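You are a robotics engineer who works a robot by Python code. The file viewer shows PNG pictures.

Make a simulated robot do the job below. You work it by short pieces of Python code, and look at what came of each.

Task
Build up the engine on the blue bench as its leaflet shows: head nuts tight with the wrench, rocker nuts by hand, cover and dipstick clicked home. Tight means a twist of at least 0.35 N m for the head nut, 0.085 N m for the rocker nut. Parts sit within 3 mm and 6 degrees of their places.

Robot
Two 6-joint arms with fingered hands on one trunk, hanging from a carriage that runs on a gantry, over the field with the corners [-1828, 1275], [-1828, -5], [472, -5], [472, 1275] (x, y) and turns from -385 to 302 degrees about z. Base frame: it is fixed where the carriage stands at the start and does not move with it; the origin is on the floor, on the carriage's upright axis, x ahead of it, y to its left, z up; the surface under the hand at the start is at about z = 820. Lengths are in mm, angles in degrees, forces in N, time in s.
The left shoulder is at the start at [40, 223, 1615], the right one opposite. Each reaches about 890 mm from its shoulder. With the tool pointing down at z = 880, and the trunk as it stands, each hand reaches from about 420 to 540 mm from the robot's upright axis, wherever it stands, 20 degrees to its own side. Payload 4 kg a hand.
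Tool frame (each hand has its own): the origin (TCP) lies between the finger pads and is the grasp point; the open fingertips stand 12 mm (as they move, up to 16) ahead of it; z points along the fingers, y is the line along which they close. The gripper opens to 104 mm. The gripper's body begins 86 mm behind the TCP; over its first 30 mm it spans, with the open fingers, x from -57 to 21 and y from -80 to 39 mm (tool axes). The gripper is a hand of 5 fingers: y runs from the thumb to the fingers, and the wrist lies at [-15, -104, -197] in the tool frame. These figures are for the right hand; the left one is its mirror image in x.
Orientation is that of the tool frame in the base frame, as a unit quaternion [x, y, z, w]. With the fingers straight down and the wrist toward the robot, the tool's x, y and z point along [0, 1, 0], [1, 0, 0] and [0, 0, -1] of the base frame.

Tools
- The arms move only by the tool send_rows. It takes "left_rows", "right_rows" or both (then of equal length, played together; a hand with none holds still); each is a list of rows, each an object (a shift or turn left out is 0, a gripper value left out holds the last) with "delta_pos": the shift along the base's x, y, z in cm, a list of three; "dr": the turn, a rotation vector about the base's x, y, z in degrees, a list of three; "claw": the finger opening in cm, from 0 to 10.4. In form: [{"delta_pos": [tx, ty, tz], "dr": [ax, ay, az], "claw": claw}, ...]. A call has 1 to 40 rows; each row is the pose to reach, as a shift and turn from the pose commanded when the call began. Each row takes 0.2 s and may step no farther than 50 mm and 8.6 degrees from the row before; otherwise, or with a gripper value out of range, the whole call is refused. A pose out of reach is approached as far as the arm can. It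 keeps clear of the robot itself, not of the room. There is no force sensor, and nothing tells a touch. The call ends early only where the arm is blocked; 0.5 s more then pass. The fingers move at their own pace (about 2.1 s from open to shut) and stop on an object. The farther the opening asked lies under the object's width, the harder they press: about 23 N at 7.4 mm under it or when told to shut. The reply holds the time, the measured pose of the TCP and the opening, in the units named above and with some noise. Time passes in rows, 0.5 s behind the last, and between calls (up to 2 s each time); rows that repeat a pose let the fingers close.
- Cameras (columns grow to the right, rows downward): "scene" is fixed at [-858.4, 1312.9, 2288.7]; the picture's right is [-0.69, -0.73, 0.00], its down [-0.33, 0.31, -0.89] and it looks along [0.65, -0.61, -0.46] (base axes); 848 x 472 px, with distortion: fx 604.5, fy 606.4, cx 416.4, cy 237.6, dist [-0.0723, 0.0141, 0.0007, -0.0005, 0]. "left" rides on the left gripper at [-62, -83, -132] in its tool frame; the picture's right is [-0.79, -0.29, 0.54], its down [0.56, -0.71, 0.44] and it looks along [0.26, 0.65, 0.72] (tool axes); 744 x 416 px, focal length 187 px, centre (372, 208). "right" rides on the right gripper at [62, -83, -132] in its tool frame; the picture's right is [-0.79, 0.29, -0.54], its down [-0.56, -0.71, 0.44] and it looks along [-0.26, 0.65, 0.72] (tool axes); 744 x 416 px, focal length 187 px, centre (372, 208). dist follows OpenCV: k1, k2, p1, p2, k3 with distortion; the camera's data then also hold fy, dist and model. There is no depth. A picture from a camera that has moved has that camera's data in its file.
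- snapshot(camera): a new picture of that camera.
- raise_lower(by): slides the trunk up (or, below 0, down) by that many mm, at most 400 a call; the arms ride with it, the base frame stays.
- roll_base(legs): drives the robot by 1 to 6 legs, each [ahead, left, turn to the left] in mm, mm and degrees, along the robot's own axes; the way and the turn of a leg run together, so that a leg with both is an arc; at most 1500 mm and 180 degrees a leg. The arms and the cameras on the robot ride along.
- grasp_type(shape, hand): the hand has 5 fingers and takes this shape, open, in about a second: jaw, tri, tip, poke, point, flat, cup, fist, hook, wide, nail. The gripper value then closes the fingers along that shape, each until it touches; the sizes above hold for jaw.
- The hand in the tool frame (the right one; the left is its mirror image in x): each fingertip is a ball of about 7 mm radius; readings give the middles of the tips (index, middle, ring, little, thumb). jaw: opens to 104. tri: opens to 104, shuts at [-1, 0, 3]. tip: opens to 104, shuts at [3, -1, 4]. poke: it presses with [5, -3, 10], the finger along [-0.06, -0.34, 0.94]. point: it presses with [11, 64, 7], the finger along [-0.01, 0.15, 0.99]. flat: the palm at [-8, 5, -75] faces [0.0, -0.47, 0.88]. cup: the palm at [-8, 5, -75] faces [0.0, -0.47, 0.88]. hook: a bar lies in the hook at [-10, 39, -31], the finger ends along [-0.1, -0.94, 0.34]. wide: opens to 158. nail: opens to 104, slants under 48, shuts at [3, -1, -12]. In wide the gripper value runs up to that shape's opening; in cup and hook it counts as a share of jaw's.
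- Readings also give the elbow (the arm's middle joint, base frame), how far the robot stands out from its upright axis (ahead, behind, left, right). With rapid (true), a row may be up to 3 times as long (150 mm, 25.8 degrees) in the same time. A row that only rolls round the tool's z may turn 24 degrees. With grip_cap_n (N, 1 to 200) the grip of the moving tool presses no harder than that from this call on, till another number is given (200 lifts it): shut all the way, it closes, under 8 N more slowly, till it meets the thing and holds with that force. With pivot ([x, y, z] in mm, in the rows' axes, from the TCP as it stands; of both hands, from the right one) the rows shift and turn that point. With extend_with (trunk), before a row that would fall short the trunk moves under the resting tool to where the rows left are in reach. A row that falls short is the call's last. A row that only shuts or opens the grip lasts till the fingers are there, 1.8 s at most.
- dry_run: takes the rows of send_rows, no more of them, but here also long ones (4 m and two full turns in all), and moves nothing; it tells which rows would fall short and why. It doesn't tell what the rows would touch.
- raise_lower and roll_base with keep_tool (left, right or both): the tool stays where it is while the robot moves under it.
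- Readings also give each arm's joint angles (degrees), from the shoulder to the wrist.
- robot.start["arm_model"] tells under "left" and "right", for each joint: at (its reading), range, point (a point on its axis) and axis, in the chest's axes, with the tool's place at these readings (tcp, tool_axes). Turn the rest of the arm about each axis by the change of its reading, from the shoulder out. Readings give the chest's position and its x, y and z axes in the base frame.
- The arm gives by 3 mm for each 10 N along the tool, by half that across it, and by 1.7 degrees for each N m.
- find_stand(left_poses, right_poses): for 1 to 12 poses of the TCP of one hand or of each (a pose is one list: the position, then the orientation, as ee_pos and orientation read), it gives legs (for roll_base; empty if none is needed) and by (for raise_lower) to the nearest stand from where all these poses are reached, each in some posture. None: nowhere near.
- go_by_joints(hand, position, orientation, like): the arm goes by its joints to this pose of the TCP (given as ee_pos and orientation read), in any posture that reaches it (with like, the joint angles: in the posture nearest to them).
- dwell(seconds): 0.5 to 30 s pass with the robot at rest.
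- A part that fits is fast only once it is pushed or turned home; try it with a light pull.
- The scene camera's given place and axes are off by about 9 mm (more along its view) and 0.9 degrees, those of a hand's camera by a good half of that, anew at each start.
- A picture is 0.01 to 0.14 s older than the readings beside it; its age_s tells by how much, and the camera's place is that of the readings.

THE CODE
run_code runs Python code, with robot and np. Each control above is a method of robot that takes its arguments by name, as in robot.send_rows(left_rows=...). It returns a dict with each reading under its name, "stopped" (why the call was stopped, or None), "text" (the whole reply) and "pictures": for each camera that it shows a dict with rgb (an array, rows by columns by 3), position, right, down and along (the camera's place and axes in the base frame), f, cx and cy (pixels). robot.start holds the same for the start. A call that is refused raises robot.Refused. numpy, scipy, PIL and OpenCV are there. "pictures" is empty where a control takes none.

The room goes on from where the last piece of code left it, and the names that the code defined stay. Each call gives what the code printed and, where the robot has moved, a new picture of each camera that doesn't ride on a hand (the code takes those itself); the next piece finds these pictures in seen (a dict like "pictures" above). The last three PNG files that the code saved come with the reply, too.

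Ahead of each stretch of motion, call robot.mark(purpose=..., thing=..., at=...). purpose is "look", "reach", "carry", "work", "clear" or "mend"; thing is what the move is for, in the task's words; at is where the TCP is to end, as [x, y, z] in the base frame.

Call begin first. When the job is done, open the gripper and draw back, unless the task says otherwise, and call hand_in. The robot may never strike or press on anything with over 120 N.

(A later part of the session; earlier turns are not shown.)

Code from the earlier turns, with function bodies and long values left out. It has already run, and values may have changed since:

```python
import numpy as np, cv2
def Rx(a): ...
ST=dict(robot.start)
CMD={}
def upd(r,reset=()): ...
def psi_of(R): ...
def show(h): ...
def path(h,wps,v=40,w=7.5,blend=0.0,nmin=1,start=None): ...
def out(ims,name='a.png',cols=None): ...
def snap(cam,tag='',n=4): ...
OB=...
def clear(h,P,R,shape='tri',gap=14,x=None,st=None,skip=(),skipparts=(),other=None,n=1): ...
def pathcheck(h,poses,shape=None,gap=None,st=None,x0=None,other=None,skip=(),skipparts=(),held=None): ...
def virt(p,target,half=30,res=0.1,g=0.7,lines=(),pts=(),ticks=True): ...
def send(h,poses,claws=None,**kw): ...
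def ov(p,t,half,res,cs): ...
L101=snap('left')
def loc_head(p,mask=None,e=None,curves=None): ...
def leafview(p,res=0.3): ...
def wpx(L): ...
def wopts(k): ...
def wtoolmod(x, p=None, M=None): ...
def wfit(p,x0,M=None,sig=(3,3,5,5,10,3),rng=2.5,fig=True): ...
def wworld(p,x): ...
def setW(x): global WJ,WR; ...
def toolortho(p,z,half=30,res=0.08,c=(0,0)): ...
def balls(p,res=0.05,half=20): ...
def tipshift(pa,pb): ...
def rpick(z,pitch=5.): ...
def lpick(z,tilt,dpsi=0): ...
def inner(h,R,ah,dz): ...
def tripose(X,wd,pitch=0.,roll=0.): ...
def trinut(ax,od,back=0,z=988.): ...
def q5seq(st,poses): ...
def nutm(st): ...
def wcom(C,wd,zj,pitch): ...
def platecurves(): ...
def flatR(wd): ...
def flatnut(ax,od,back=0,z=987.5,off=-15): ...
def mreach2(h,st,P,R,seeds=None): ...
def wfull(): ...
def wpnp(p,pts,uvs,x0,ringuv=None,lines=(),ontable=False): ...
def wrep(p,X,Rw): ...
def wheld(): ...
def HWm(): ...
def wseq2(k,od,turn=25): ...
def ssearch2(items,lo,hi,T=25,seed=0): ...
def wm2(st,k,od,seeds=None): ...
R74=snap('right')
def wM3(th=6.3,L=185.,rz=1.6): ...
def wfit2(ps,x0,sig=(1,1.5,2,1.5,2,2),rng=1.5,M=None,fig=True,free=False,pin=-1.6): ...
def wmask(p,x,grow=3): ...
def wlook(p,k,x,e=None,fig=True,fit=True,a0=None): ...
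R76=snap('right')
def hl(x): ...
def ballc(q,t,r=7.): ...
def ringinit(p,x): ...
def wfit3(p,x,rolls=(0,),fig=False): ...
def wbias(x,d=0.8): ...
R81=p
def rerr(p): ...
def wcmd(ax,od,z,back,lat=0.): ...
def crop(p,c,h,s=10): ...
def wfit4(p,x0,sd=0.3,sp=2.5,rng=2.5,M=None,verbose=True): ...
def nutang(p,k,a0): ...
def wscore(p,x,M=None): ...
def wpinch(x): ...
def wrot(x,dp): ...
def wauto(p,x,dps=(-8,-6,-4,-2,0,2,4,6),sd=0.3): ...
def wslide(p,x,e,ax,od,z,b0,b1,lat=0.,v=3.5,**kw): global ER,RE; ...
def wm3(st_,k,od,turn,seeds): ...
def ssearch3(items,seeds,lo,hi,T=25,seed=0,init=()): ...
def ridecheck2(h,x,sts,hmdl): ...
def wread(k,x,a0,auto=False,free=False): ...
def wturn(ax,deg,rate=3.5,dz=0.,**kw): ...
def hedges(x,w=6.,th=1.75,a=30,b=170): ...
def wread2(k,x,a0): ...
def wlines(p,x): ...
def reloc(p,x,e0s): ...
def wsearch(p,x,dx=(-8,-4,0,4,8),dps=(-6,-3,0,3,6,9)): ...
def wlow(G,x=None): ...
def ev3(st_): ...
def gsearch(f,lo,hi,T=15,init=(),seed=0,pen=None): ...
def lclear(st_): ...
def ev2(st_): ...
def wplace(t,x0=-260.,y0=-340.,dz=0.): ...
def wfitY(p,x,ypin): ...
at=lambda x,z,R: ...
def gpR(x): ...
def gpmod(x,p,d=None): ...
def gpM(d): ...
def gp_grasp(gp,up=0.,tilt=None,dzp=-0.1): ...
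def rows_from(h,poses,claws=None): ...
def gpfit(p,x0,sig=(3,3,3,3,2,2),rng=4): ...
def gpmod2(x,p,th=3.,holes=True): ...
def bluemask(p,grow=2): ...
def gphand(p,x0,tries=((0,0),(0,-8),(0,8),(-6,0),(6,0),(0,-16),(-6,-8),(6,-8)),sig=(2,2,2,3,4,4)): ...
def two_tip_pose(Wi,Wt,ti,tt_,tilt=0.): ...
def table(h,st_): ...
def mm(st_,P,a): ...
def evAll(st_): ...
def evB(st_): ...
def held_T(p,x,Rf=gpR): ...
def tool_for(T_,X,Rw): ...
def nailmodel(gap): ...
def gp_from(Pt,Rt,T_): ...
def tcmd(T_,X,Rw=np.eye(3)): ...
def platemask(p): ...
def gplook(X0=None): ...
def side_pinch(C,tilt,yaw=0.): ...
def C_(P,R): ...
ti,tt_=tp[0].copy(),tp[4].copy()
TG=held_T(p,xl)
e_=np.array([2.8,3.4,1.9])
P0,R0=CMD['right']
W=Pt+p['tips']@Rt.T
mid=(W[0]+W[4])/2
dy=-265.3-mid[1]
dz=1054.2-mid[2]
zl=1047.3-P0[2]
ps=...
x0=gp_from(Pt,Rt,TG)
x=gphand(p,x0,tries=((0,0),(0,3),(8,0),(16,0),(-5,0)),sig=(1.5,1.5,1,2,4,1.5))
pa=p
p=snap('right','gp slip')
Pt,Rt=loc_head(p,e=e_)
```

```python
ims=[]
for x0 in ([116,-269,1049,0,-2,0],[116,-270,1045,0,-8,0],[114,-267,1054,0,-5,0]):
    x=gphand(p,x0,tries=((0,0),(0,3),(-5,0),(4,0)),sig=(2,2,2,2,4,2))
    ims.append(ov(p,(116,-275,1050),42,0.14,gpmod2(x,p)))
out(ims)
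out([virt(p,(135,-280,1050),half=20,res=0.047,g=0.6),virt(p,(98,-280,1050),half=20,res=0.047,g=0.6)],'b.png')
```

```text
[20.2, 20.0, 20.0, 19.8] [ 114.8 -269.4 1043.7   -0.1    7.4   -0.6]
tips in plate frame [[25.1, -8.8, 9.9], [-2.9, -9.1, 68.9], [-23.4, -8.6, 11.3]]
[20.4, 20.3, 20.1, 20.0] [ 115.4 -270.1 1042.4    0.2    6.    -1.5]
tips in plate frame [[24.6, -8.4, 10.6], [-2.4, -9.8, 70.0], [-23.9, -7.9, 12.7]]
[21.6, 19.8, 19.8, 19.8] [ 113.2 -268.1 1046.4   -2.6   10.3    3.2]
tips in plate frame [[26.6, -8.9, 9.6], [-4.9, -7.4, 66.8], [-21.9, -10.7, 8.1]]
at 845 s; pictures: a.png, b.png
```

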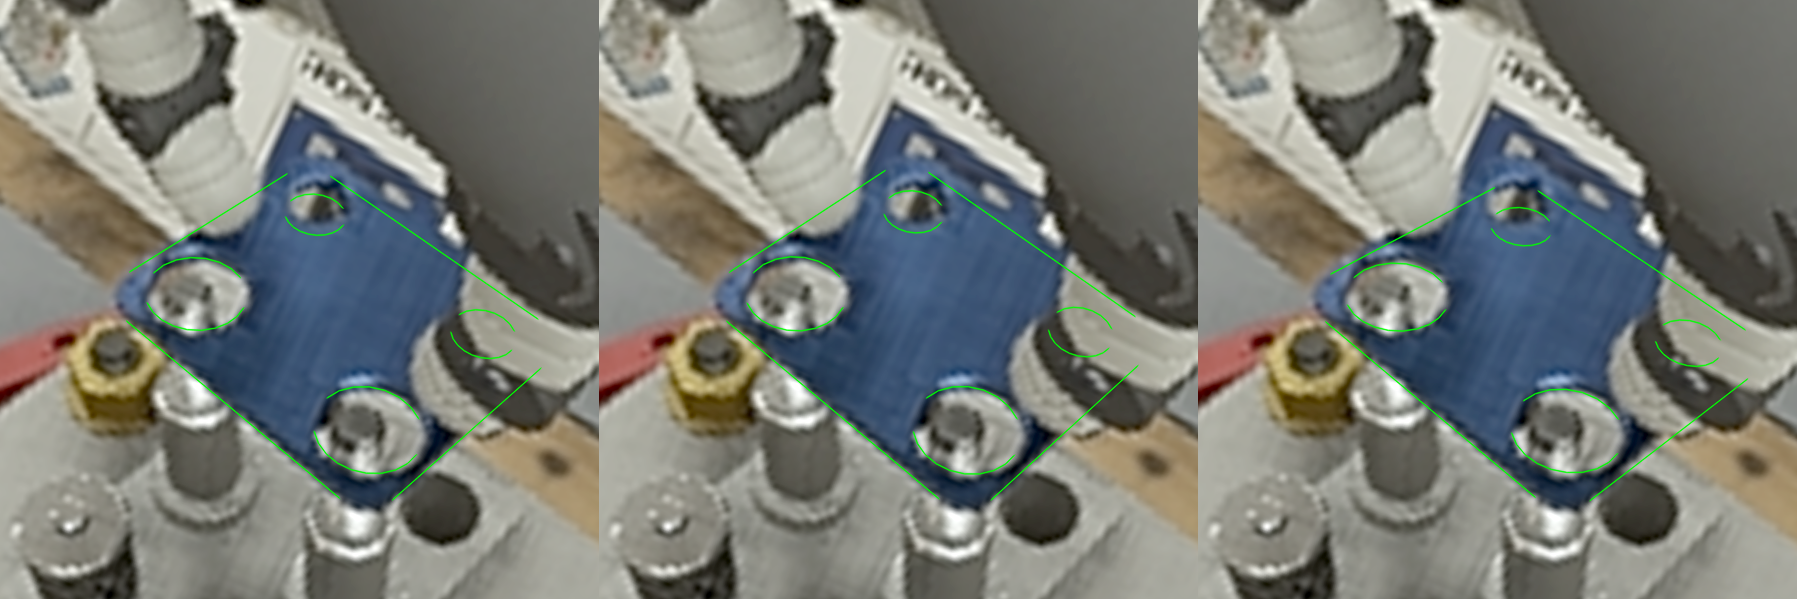

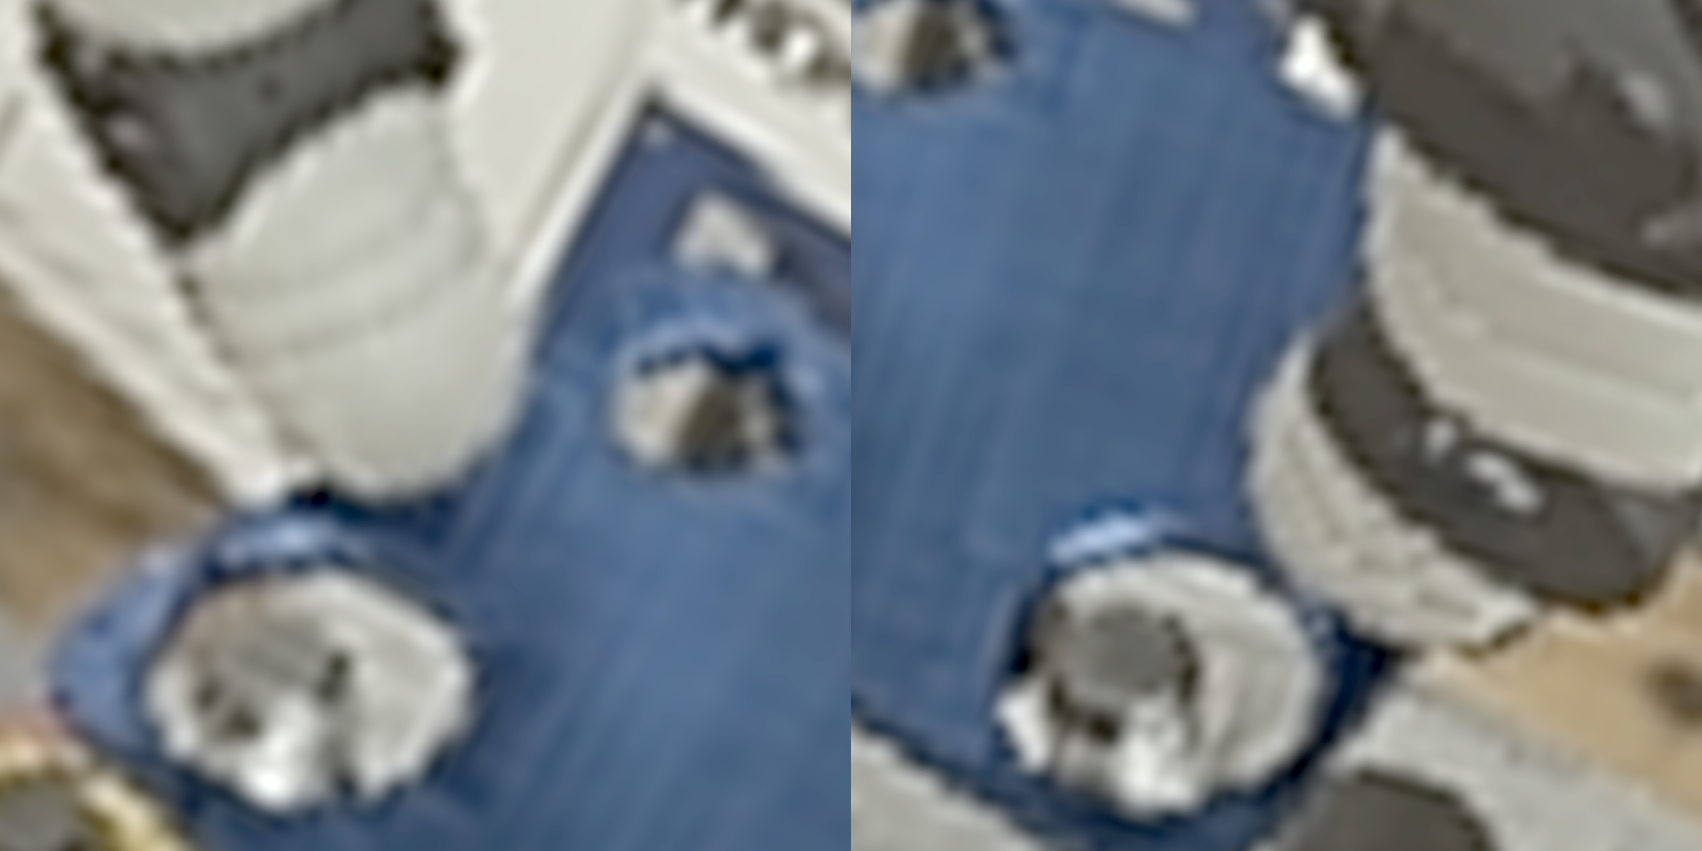

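```python
robot.mark(purpose='clear',thing='guide plate',at=list(map(float,CMD['right'][0]+e_)))
send('right',[CMD['right']],[56]);show('right')
p=snap('right','gp fallen')
Pt,Rt=loc_head(p,e=e_)
out([virt(p,(116,-275,1008),half=55,res=0.11)])
```

```text
right t 846.1 P [ 116.  -283.3 1056.4] err [1.2 2.9 2.1] rerr [-0.1 -0.2  0.5] psi -9.3 tilt 4.9 gap 55.5 q [  6.4  62.1  77.5  96.3 -73.3 -74.6]
fit [-0.15  0.    0.14 -0.   -0.01  0.02] sd [0.24 0.27 0.21 0.07 0.07 0.05] n 254 / 344 med 0.2
tool by camera [ 116.5 -283.  1057.5] minus reading [0.5 0.3 1.1] minus cmd [1.7 3.2 3.2]
at 846 s; pictures: scene, a.png
```

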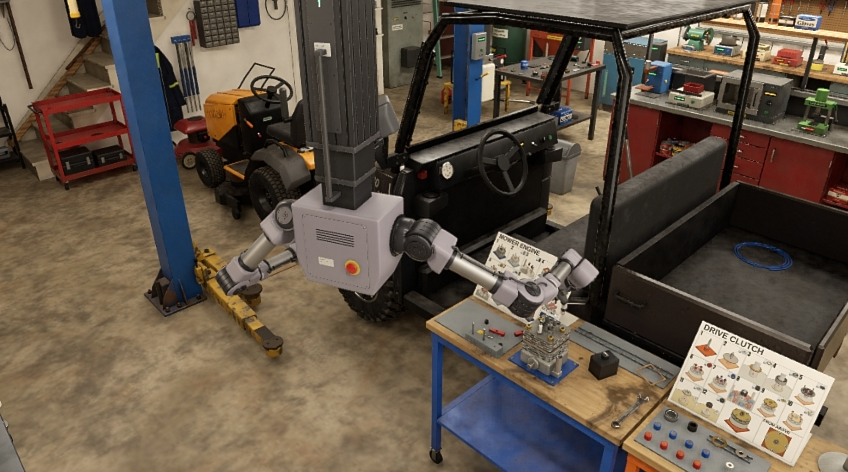

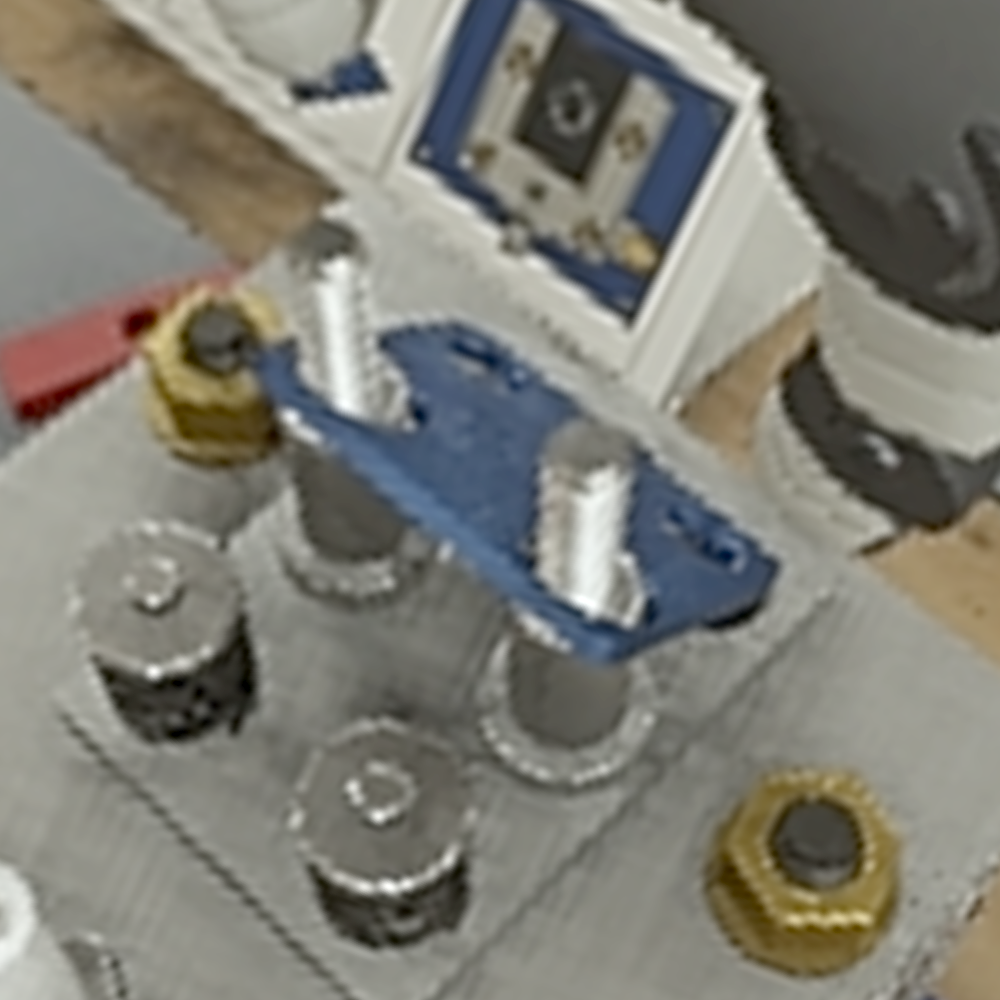

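```python
x=gphand(p,[116.1,-270.8,1015.5,0,35,0],tries=((0,0),(0,2),(3,0),(-3,0)),sig=(0.5,0.7,1.5,1,3,1.5))
xh=x
# lowest origin height against tilt, rear rim touching the pedestal
def hinge(th):
    R=Rx(th);a=np.radians(np.arange(0,360,3));yo=-6.6+7.5*np.cos(np.radians(th))-3*np.sin(np.radians(th))
    pts=np.vstack([np.c_[r*np.cos(a),r*np.sin(a),np.full(len(a),z)] for r,z in ((7.5,0),(7.5,-1),(7.5,-2),(7.5,-3),(8,-3),(9,-3))])@R.T+[0,yo,0]
    m=np.hypot(pts[:,0],pts[:,1])<6.55
    return yo,(-pts[m,2].min() if m.any() else None)
for th in (35,32,29,26,23,21,19,17,10,3): print(th,hinge(th))
print(ti,tt_,p['tips'])
out([ov(p,(116,-278,1008),42,0.09,gpmod2(x,p))])
```

```text
[36.8, 35.0, 34.9, 34.8] [ 116.2 -271.4 1017.2   -0.1   40.4   -0.1]
tips in plate frame [[35.2, 16.2, 33.0], [-6.0, 43.7, 78.2], [-35.3, 19.0, 32.0]]
35 (np.float64(-2.177088976885699), np.float64(-0.7394215723083533))
32 (np.float64(-1.8293970715264194), np.float64(-0.7890633887783454))
29 (np.float64(-1.4947810571935425), np.float64(-0.9674469485242894))
26 (np.float64(-1.1741580931234794), np.float64(-1.3292799252231515))
23 (np.float64(-0.8684069845745181), np.float64(-1.8153371484031784))
21 (np.float64(-0.6732506499068871), np.float64(-2.394811358286528))
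19 (np.float64(-0.4853151463765937), None)
17 (np.float64(-0.30482944444544424), None)
10 (np.float64(0.2651136145907699), None)
3 (np.float64(0.7327136419304725), None)
[ 7.9 29.8  4.2] [ -1.1 -32.1   3.5] [[  8.6  33.9   4.6]
 [-10.6  -4.4 -47. ]
 [-26.2  -7.3 -55. ]
 [-42.2 -10.  -62. ]
 [ -0.3 -36.1   2.9]]
at 846 s; pictures: a.png
```

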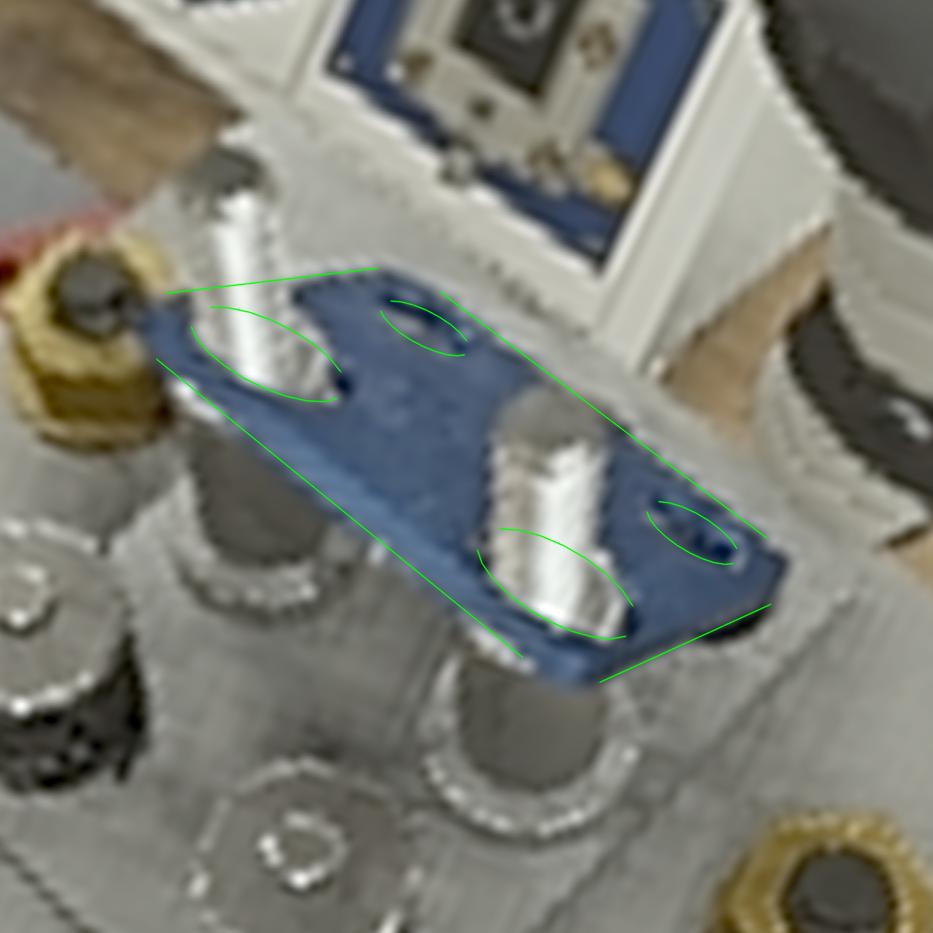

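```python
ti=np.array([7.7,28.5,4.1]);tt_=np.array([-1.2,-32.2,3.2])
OB.pop('guide',None)
PP=np.array([0,-22,-3.2]);TH0=39.5;TL0=14.
def hpose(th,yo,zo): return side_pinch(np.array([116.1,yo,zo])+Rx(th)@PP,TL0+th-TH0)
e_=np.array([2.6,3.4,2.2])
gA=hpose(TH0,-271.3,1016.4);print(gA[0],psi_of(gA[1]))
P0,R0=CMD['right']
app=path('right',[C_(gA[0]+[0,-1,25],gA[1]),C_(*gA)],v=14,w=5,blend=3)
print(pathcheck('right',app,'tip',62))
hs=[(36,-271.0,1016.7),(31,-270.4,1017),(26,-269.9,1017),(21,-269.3,1017),(16,-268.9,1016.8),(12,-268.6,1016.2)]
hp=[C_(*hpose(*a)) for a in hs]
xq=pathcheck('right',app,'tip',62)['x']
print(pathcheck('right',hp,'tip',46,x0=xq))
dn=[C_(*hpose(*a)) for a in [(8,-268.5,1014),(5,-268.5,1010),(4,-268.6,1004),(4,-268.6,998)]]
for d_ in dn: print(clear('right',d_[0]+e_,d_[1],'tip',46,n=3))
print(pathcheck('right',dn,'tip',46,x0=xq))
print(clear('right',*gA,'tip',62,n=3))
```

```text
[ 117.4 -290.5 1002.7] -8.444627039478188
{'margin': -23.5, 'clear': (-2.3, 'nutBR', 'thumbtip', 6), 'jump': 20, 'n': 7, 'x': array([ 47.8,  41.2,  23.5,  60.6, -98.6, -92.9])}
{'margin': 13.4, 'clear': (3.8, 'nutBR', 'thumbtip', 0), 'jump': 25, 'n': 6, 'x': array([  4.2,  57.9,  74.4,  94.8, -64.4, -84.9])}
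[(7.4, 'pedR', 'thumb'), (8.4, 'rstudR', 'thumb'), (9.4, 'nutBR', 'thumbtip')]
[(4.8, 'rstudR', 'middle'), (6.2, 'pedR', 'thumb'), (7.6, 'nutBR', 'thumbtip')]
[(0.0, 'rstudR', 'middle'), (4.9, 'rstudL', 'middle'), (5.0, 'nutBR', 'thumb')]
[(-1.9, 'rstudR', 'middle'), (-0.4, 'plat', 'thumbtip'), (2.1, 'nutBR', 'thumb')]
{'margin': 57.1, 'clear': (-1.9, 'plat', 'thumbtip', 3), 'jump': 5, 'n': 4, 'x': array([ -3. ,  59.3,  77.8,  99.4, -52.6, -91.4])}
[(-1.8, 'nutBR', 'thumbtip'), (-1.1, 'nutBL', 'indextip'), (4.0, 'studBL', 'indextip')]
at 846 s; pictures: none, as the robot has not moved
```

```python
for k,(ax,ay) in dict(FL=(164.4,-201.4),FR=(68.4,-201.4),BL=(164.4,-273.3),BR=(68.2,-273.5)).items():
    OB['nut'+k]=('c',np.array([ax,ay,985.85]),np.array([10.,6.15]),None)
for TL0 in (10,8,6):
    gA=hpose(TH0,-271.3,1016.4)
    app=path('right',[C_(gA[0]+[0,-1,25],gA[1]),C_(*gA)],v=14,w=5,blend=3)
    c=pathcheck('right',[(P+e_,R) for P,R in app],'tip',60);print(TL0,c)
    hp=[hpose(*a) for a in hs];print(pathcheck('right',hp,'tip',46,x0=c['x']))
    for a in [(10,-268.5,1012),(10,-268.5,1006),(10,-268.6,1001)]: print('  ',clear('right',*hpose(*a),'tip',46,n=3))
```

```text
10 {'margin': 18.5, 'clear': (2.7, 'nutBR', 'thumbtip', 5), 'jump': 12, 'n': 6, 'x': array([ 37.9,  44.1,  37.4,  69.6, -95.1, -87. ])}
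{'margin': 22.8, 'clear': (6.0, 'pedR', 'thumbtip', 0), 'jump': 10, 'n': 6, 'x': array([ -1.9,  61. ,  79.1,  99.3, -56.8, -87.1])}
   [(5.1, 'rstudR', 'middle'), (6.4, 'pedR', 'thumb'), (8.0, 'rstudL', 'middle')]
   [(0.7, 'rstudR', 'middle'), (5.3, 'plat', 'thumbtip'), (5.5, 'rstudL', 'middle')]
   [(-0.9, 'rstudR', 'middle'), (0.3, 'plat', 'thumbtip'), (3.9, 'rstudL', 'middle')]
8 {'margin': 20.7, 'clear': (2.6, 'nutBR', 'thumbtip', 5), 'jump': 11, 'n': 6, 'x': array([ 33. ,  45.5,  44.2,  73.6, -93.4, -84.7])}
{'margin': 25.2, 'clear': (6.0, 'pedR', 'thumbtip', 0), 'jump': 9, 'n': 6, 'x': array([ -4.2,  62.1,  80.5, 101. , -53.5, -88.4])}
   [(3.9, 'rstudR', 'middle'), (6.0, 'pedR', 'thumb'), (6.6, 'rstudL', 'middle')]
   [(-0.8, 'rstudR', 'middle'), (3.9, 'rstudL', 'middle'), (5.2, 'plat', 'thumbtip')]
   [(-2.6, 'rstudR', 'middle'), (0.2, 'plat', 'thumbtip'), (2.1, 'rstudL', 'middle')]
6 {'margin': 23.1, 'clear': (2.6, 'nutBR', 'thumbtip', 5), 'jump': 10, 'n': 6, 'x': array([ 29.1,  46.7,  49.2,  76.7, -91.3, -83.4])}
{'margin': 27.7, 'clear': (6.0, 'pedR', 'thumbtip', 0), 'jump': 8, 'n': 6, 'x': array([ -6.4,  63.2,  81.8, 102.7, -50.1, -90. ])}
   [(2.8, 'rstudR', 'middle'), (5.2, 'rstudL', 'middle'), (5.7, 'pedR', 'thumb')]
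   [(-2.3, 'rstudR', 'middle'), (2.3, 'rstudL', 'middle'), (5.2, 'plat', 'thumbtip')]
   [(-4.2, 'rstudR', 'middle'), (0.2, 'plat', 'thumbtip'), (0.3, 'rstudL', 'middle')]
at 846 s; pictures: none, as the robot has not moved
```

```python
TL0=10.
gA=hpose(TH0,-271.3,1016.4)
robot.mark(purpose='mend',thing='guide plate',at=list(map(float,gA[0])))
app=path('right',[C_(gA[0]+[0,-1,25],gA[1]),C_(*gA)],v=12,w=5,blend=3)
send('right',app,[60]*len(app));show('right')
p=snap('right','gp rear pinch')
Pt,Rt=loc_head(p,e=e_)
x=gphand(p,xh,tries=((0,0),(3,0),(-3,0)),sig=(0.5,0.7,1,1,2,1))
out([ov(p,(116,-280,1005),45,0.1,gpmod2(x,p)),virt(p,(116,-280,1005),half=45,res=0.1)])
```

```text
right t 847.8 P [ 116.9 -292.2 1003.6] err [2.1 1.5 2.9] rerr [-0.3 -0.3  0.6] psi -8.4 tilt 10.1 gap 59.3 q [ 39.8  43.9  34.7  68.4 -95.4 -89.3]
fit [-0.15 -0.43 -0.55  0.11 -0.08  0.01] sd [0.19 0.21 0.17 0.07 0.07 0.05] n 209 / 275 med 0.23
tool by camera [ 117.3 -290.7 1003. ] minus reading [ 0.4  1.5 -0.6] minus cmd [2.4 3.  2.3]
[22.4, 22.2, 22.2] [ 116.1 -271.  1017.2    0.    40.2    0.3]
tips in plate frame [[38.3, -22.7, -2.5], [-6.1, -9.6, 47.4], [-36.3, -21.6, -3.9]]
at 848 s; pictures: scene, a.png
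```

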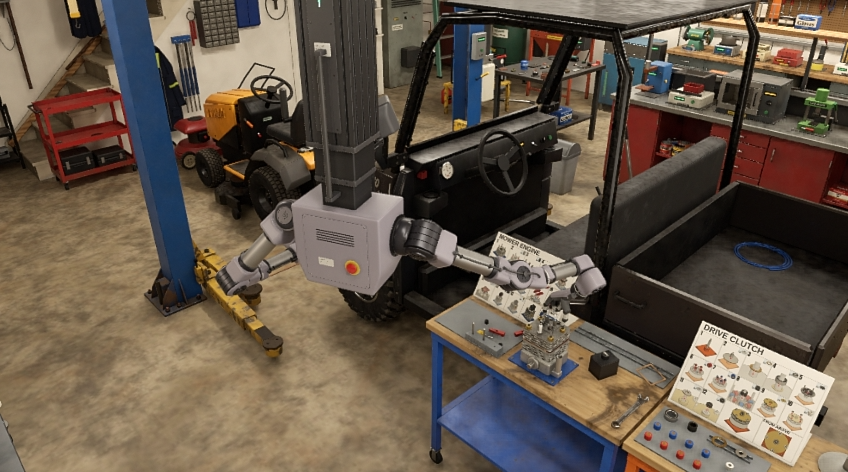

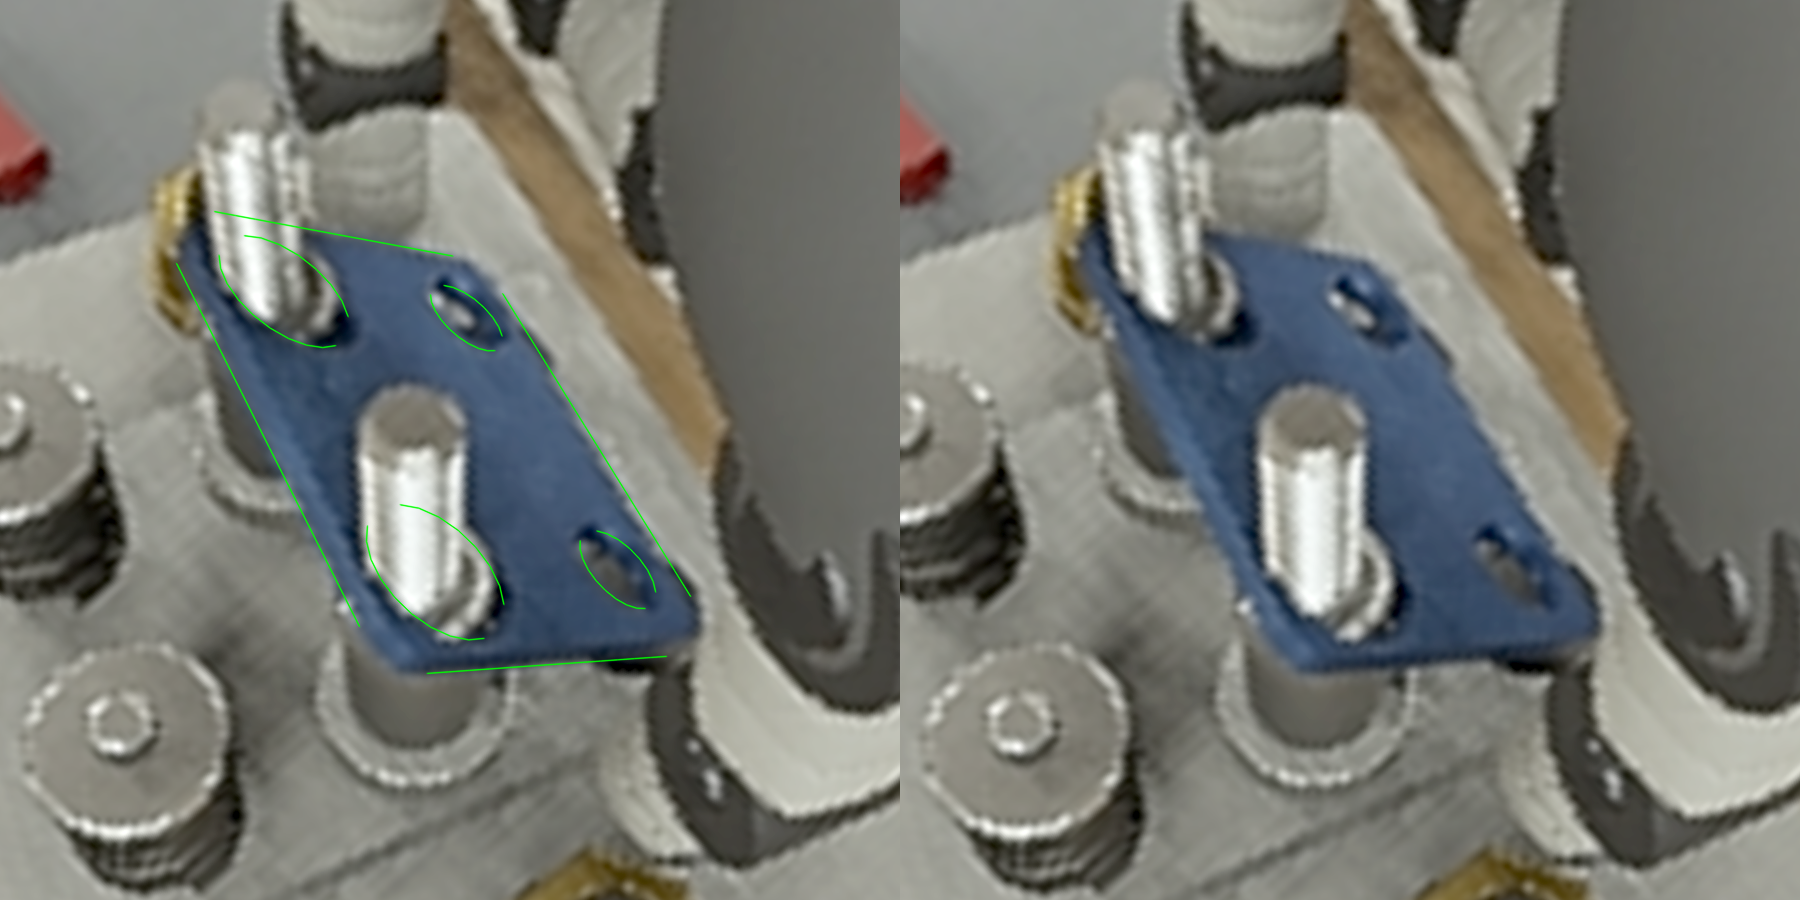

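```python
send('right',[CMD['right']]*2,[0,0],grip_cap_n=3);show('right');print(ST['right_fingertips'] if 'right_fingertips' in ST else [k for k in ST if 'tip' in k])
if 42<ST['right_finger_gap']<52:
    TH0=40.
    hs=[(37,-271.1,1016.9),(32,-270.5,1017.2),(26.5,-269.9,1017.3),(21,-269.3,1017.2),(16,-268.9,1016.9),(12.5,-268.6,1016.3)]
    e_=np.array([2.5,3.2,2.2])
    send('right',[C_(*hpose(*a)) for a in hs]);show('right')
p=snap('right','gp hinged');print(p['tips'])
Pt,Rt=loc_head(p,e=e_)
x=gphand(p,[116.1,-268.6,1016.3,0,13,0],tries=((0,0),(5,0),(10,0),(-4,0)),sig=(1,1,1,1,3,1.5))
out([ov(p,(116,-280,1010),45,0.1,gpmod2(x,p)),virt(p,(116,-280,1010),half=45,res=0.1)])
```

```text
right t 849.1 P [ 116.9 -292.1 1003.5] err [2.1 1.6 2.8] rerr [-0.4 -0.3  0.6] psi -8.4 tilt 10.0 gap 49.3 q [ 39.7  43.9  34.9  68.5 -95.4 -89.2]
[[8.3, 30.7, 4.6], [-10.5, -3.7, -51.0], [-26.7, -7.3, -59.1], [-41.5, -10.1, -65.2], [1.0, -31.8, 3.6]]
right t 850.9 P [ 116.  -292.4 1014.2] err [1.1 2.4 3.4] rerr [-0.4  0.1  0.5] psi -8.3 tilt 17.6 gap 49.2 q [ -2.   61.3  79.   99.3 -56.7 -87.1]
[[  8.3  30.7   4.6]
 [-10.   -3.8 -52.3]
 [-26.5  -6.9 -59.7]
 [-41.1  -9.8 -66. ]
 [  1.  -31.8   3.6]]
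fit [-0.05 -0.11 -0.13  0.06 -0.07 -0.05] sd [0.16 0.19 0.17 0.08 0.06 0.05] n 199 / 290 med 0.27
tool by camera [ 117.3 -292.4 1013.1] minus reading [ 1.3 -0.  -1.1] minus cmd [2.4 2.4 2.4]
[12.1, 12.0, 11.0, 10.4] [ 116.3 -268.9 1017.9    0.3   13.7   -3.2]
tips in plate frame [[32.2, -23.2, -6.3], [-2.2, -4.8, 50.7], [-30.6, -20.9, -3.8]]
at 851 s; pictures: scene, a.png
```

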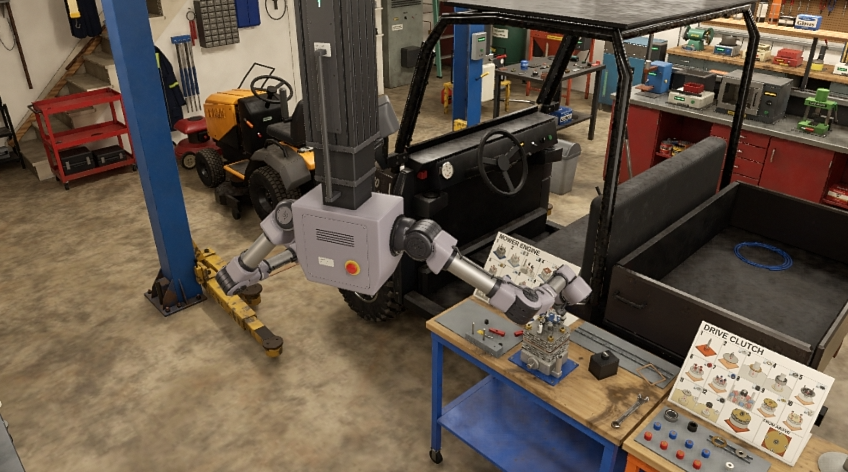

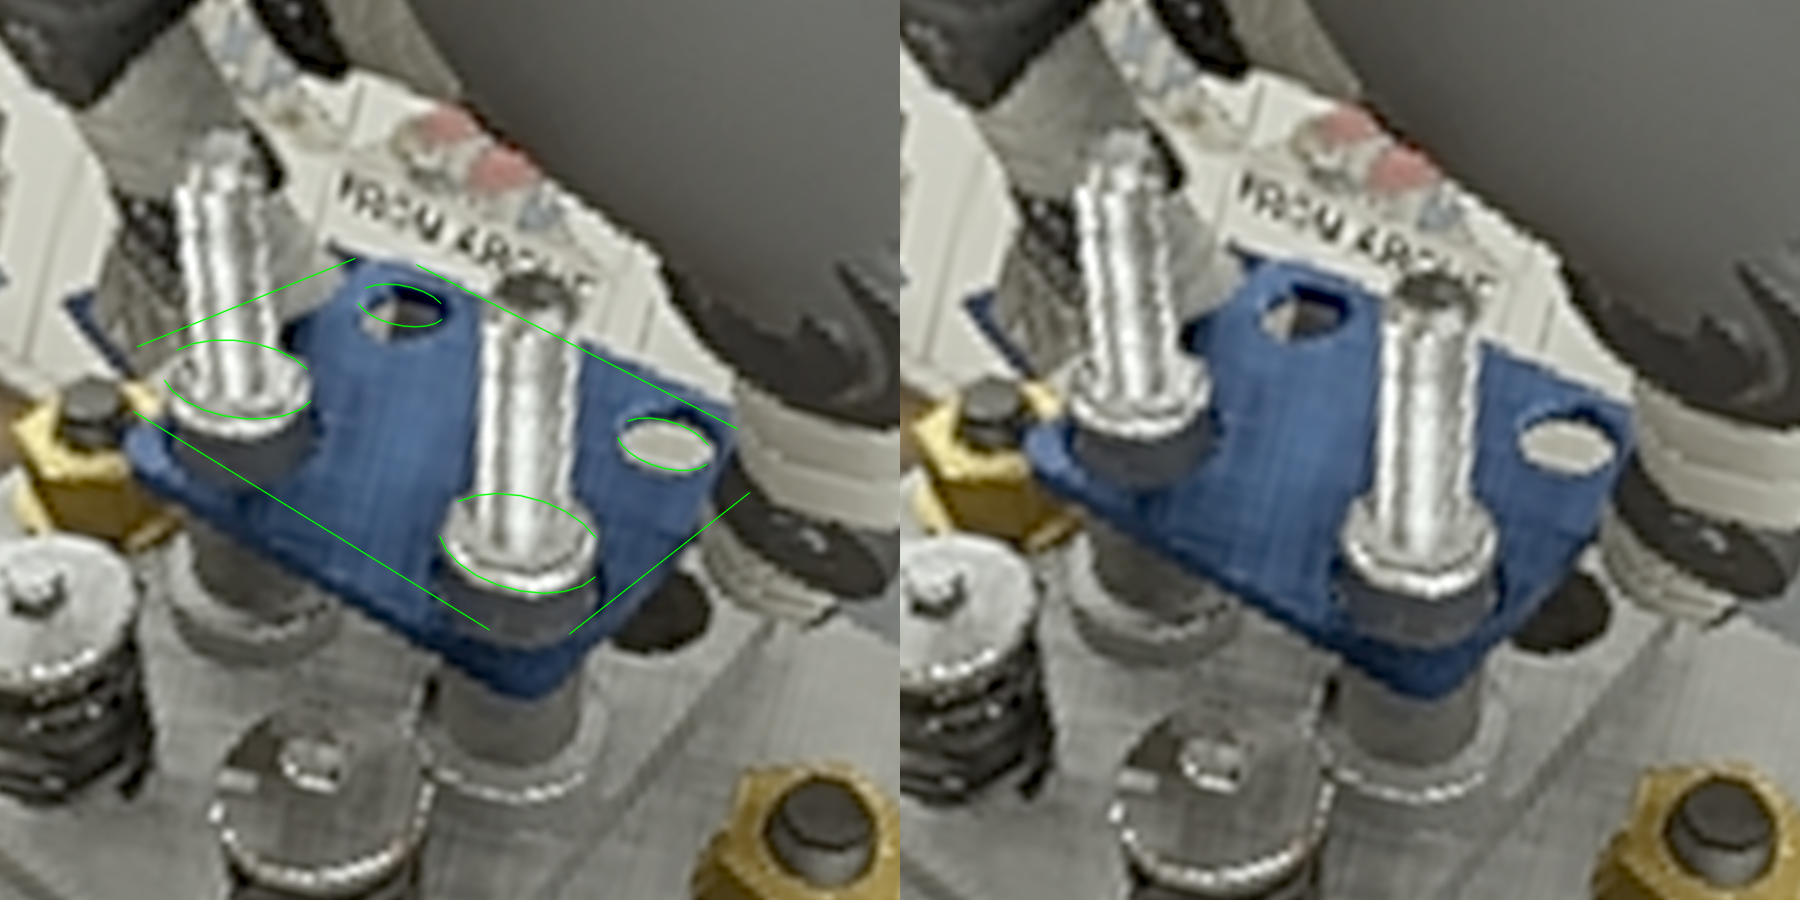

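```python
W=Pt+p['tips']@Rt.T;mid=(W[0]+W[4])/2;print(mid)
e_=np.array([2.5,3.0,2.3])
robot.mark(purpose='carry',thing='guide plate',at=[117.3,-294,997.5])
ps=[C_(*side_pinch([116.1,-290.5,z],tl)) for z,tl in [(1007,-15),(1004,-11),(1000.5,-7),(997.5,-4),(995.3,-2),(994.3,-2)]]
print(pathcheck('right',[(P+e_,R) for P,R in ps],'tip',48))
send('right',ps);show('right')
p=snap('right','gp low');print(p['tips'])
Pt,Rt=loc_head(p,e=e_)
x=gphand(p,[116.1,-268.6,995,0,-4,0],tries=((0,0),(5,0),(-4,0)),sig=(0.7,0.7,2,1,3,1.5))
out([ov(p,(116,-280,995),45,0.1,gpmod2(x,p)),virt(p,(116,-280,995),half=45,res=0.1)])
```

```text
[ 117.5 -289.2 1007.8]
{'margin': 33.5, 'clear': (1.0, 'plat', 'thumbtip', 5), 'jump': 7, 'n': 6, 'x': array([ 18.9,  50.1,  60.2,  84. , -81.5, -83.4])}
right t 852.6 P [ 116.9 -295.   998. ] err [2.  1.9 2.2] rerr [-0.4 -0.2  0.7] psi -8.3 tilt 2.3 gap 47.7 q [ 19.6  50.1  59.   84.1 -82.  -84.9]
[[  8.4  30.1   4. ]
 [-10.   -3.8 -52.3]
 [-26.5  -6.9 -59.7]
 [-41.1  -9.8 -66. ]
 [  1.  -31.8   3.6]]
fit [-0.04 -0.17 -0.17  0.05 -0.02  0.01] sd [0.16 0.21 0.14 0.07 0.06 0.04] n 193 / 266 med 0.22
tool by camera [ 117.3 -293.9  997.6] minus reading [ 0.4  1.1 -0.4] minus cmd [2.4 3.  1.8]
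[16.0, 15.6, 15.0] [ 116.8 -268.7  995.1   -0.4    0.6    0. ]
tips in plate frame [[31.8, -21.2, -0.7], [-5.5, -32.3, 55.3], [-30.5, -19.9, -1.7]]
at 853 s; pictures: scene, a.png
```

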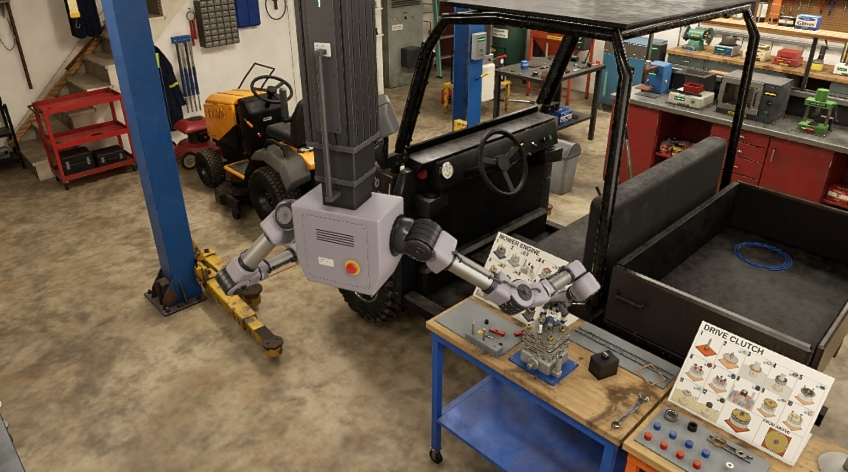

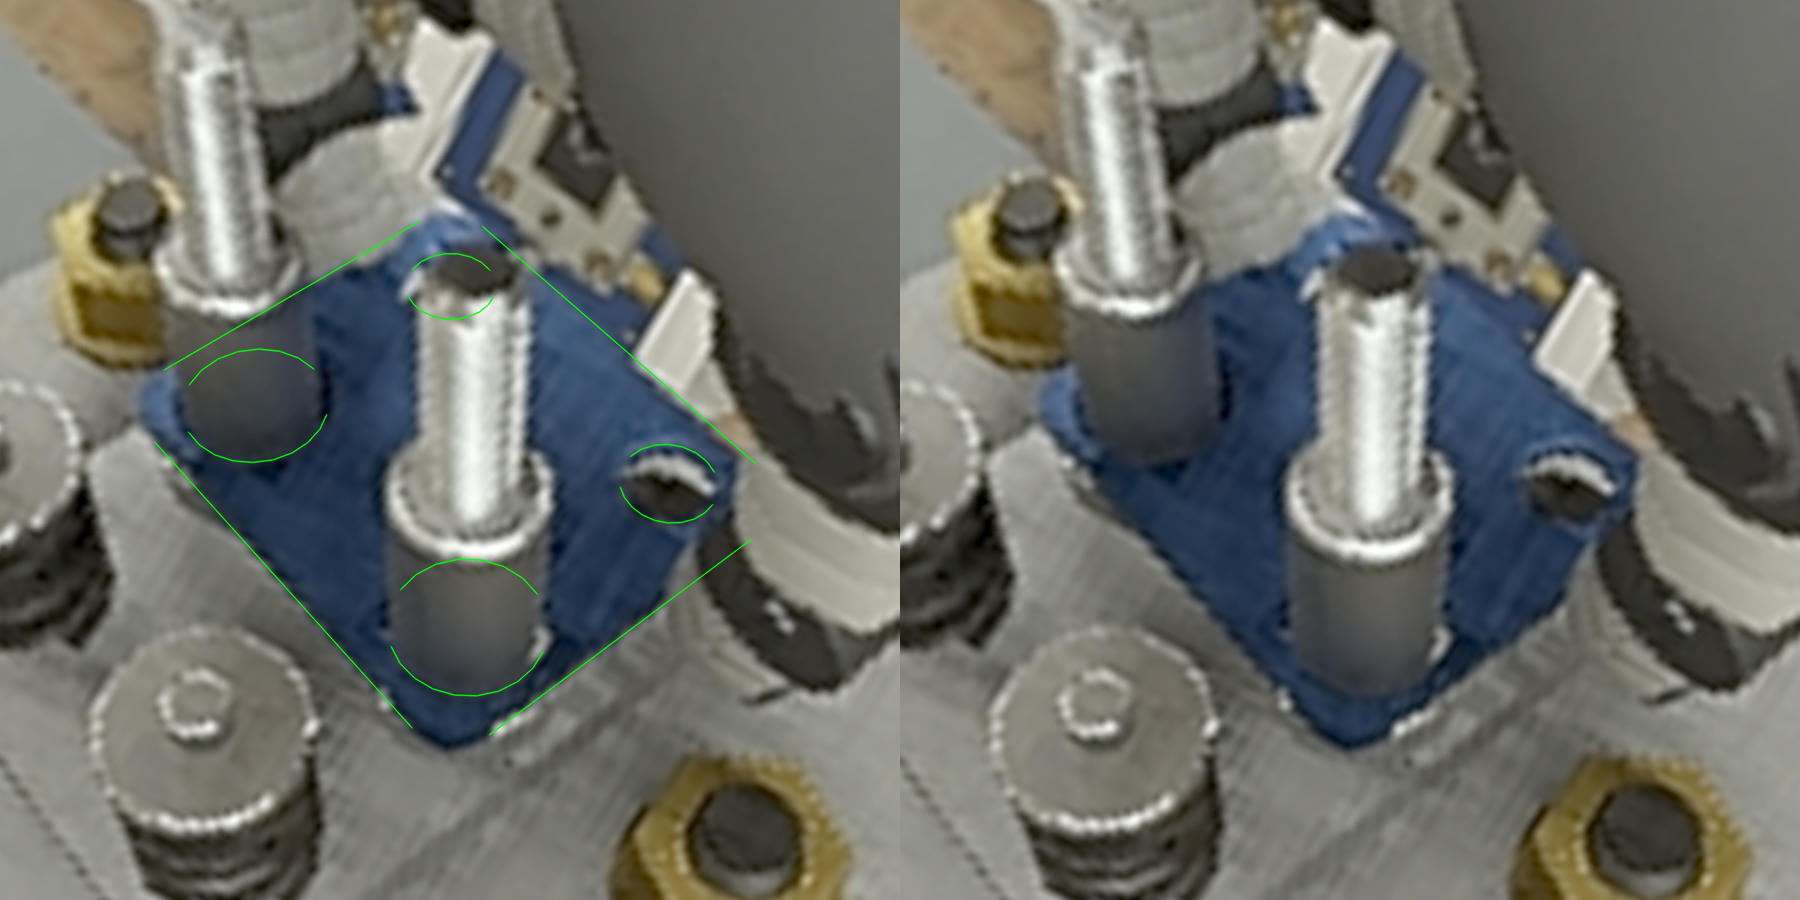

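```python
P0,R0=CMD['right']
robot.mark(purpose='clear',thing='guide plate',at=list(map(float,P0+e_+[0,0,62])))
send('right',[(P0,R0)],[57])
ps=path('right',[(P0+[0,0,62],R0)],v=22)
send('right',ps);show('right')
p=snap('right','gp seated')
Pt,Rt=loc_head(p,e=e_)
x=gphand(p,[116.1,-268.6,993.7,0,0,0],tries=((0,0),(3,0),(-3,0)),sig=(0.7,0.7,1.5,1,3,1.5))
out([ov(p,(116,-280,995),45,0.1,gpmod2(x,p)),virt(p,(116,-280,995),half=45,res=0.1)])
print([ (n,type(globals()[n])) for n in ('R25','L101','R74','R76','R81') if n in globals()])
```

```text
right t 855.7 P [ 116.6 -293.3 1060. ] err [1.7 3.6 2.2] rerr [-0.4 -0.2  0.5] psi -8.4 tilt 2.3 gap 57.3 q [ 15.4  57.4  70.3  90.9 -82.4 -76. ]
fit [ 0.04 -0.13 -0.22 -0.    0.01  0.  ] sd [0.24 0.27 0.2  0.07 0.07 0.05] n 252 / 348 med 0.19
tool by camera [ 116.6 -293.7 1060.4] minus reading [ 0.  -0.4  0.4] minus cmd [1.7 3.1 2.6]
[36.2, 36.1, 36.1] [ 116.5 -268.7  993.7   -1.1   -1.2   -0.3]
tips in plate frame [[36.3, -22.3, 62.2], [-5.5, -35.6, 112.9], [-34.6, -21.8, 62.5]]
[('R25', <class 'dict'>), ('L101', <class 'dict'>), ('R74', <class 'dict'>), ('R76', <class 'dict'>), ('R81', <class 'dict'>)]
at 856 s; pictures: scene, a.png
```

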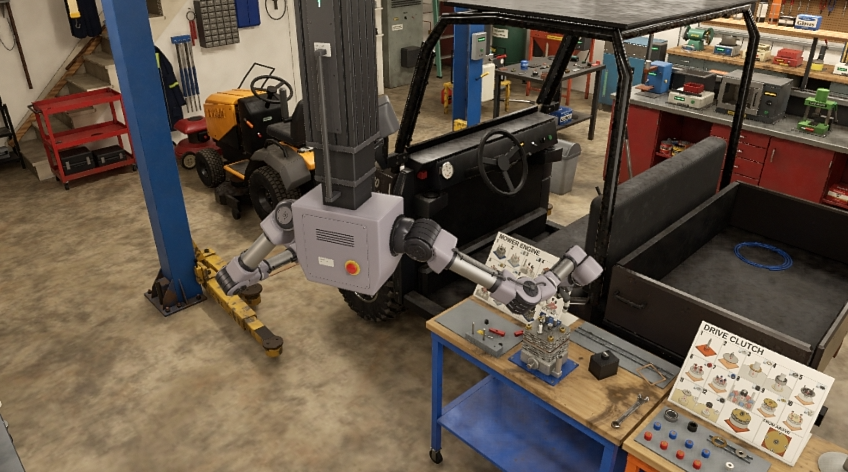

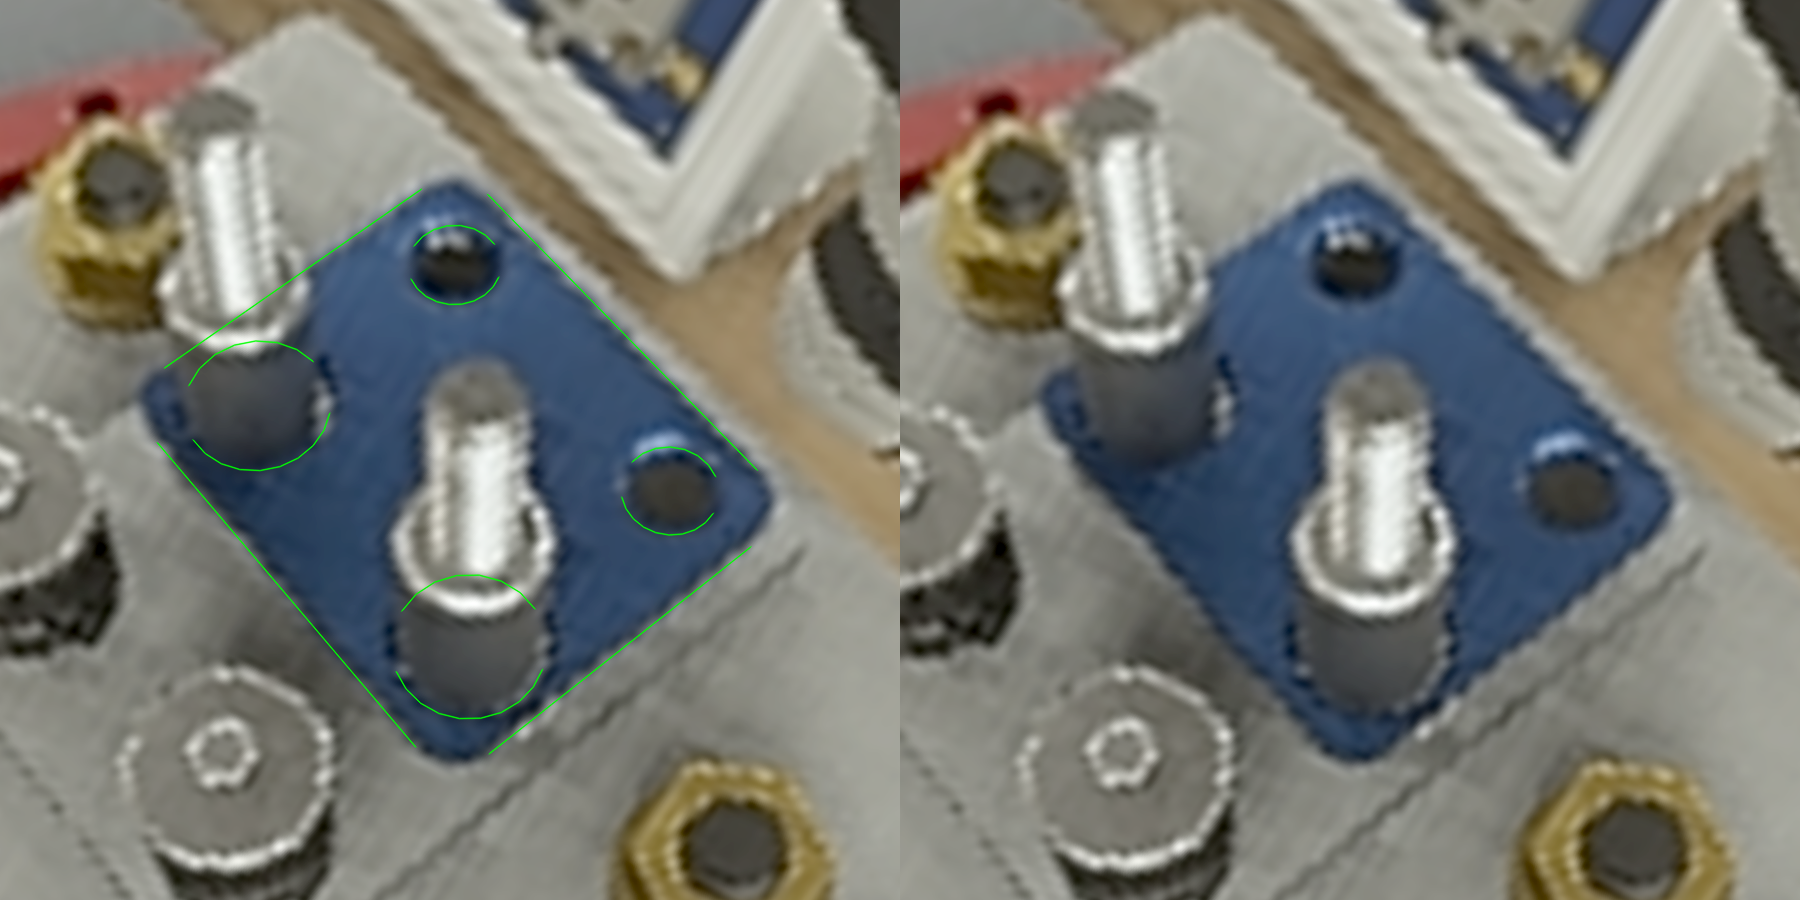

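```python
XGP=x.copy()
OB['guide']=('b',np.array([116.3,-280.7,992.2]),np.array([26,22,1.5]),np.eye(3))
out([leafview(L101,0.25)],'a.png')
out([virt(q_,(350,-200,850),half=110,res=0.3) for q_ in (R74,R76,R81)],'b.png')
for q_ in (R74,R76,R81): print(q_['position'],q_['t'])
```

```text
[ 270.9 -178.9 1082.2] 690.7
[ 265.1 -177.4 1072.2] 693.1
[ 261.7 -172.1 1073. ] 699.2
at 856 s; pictures: a.png
```

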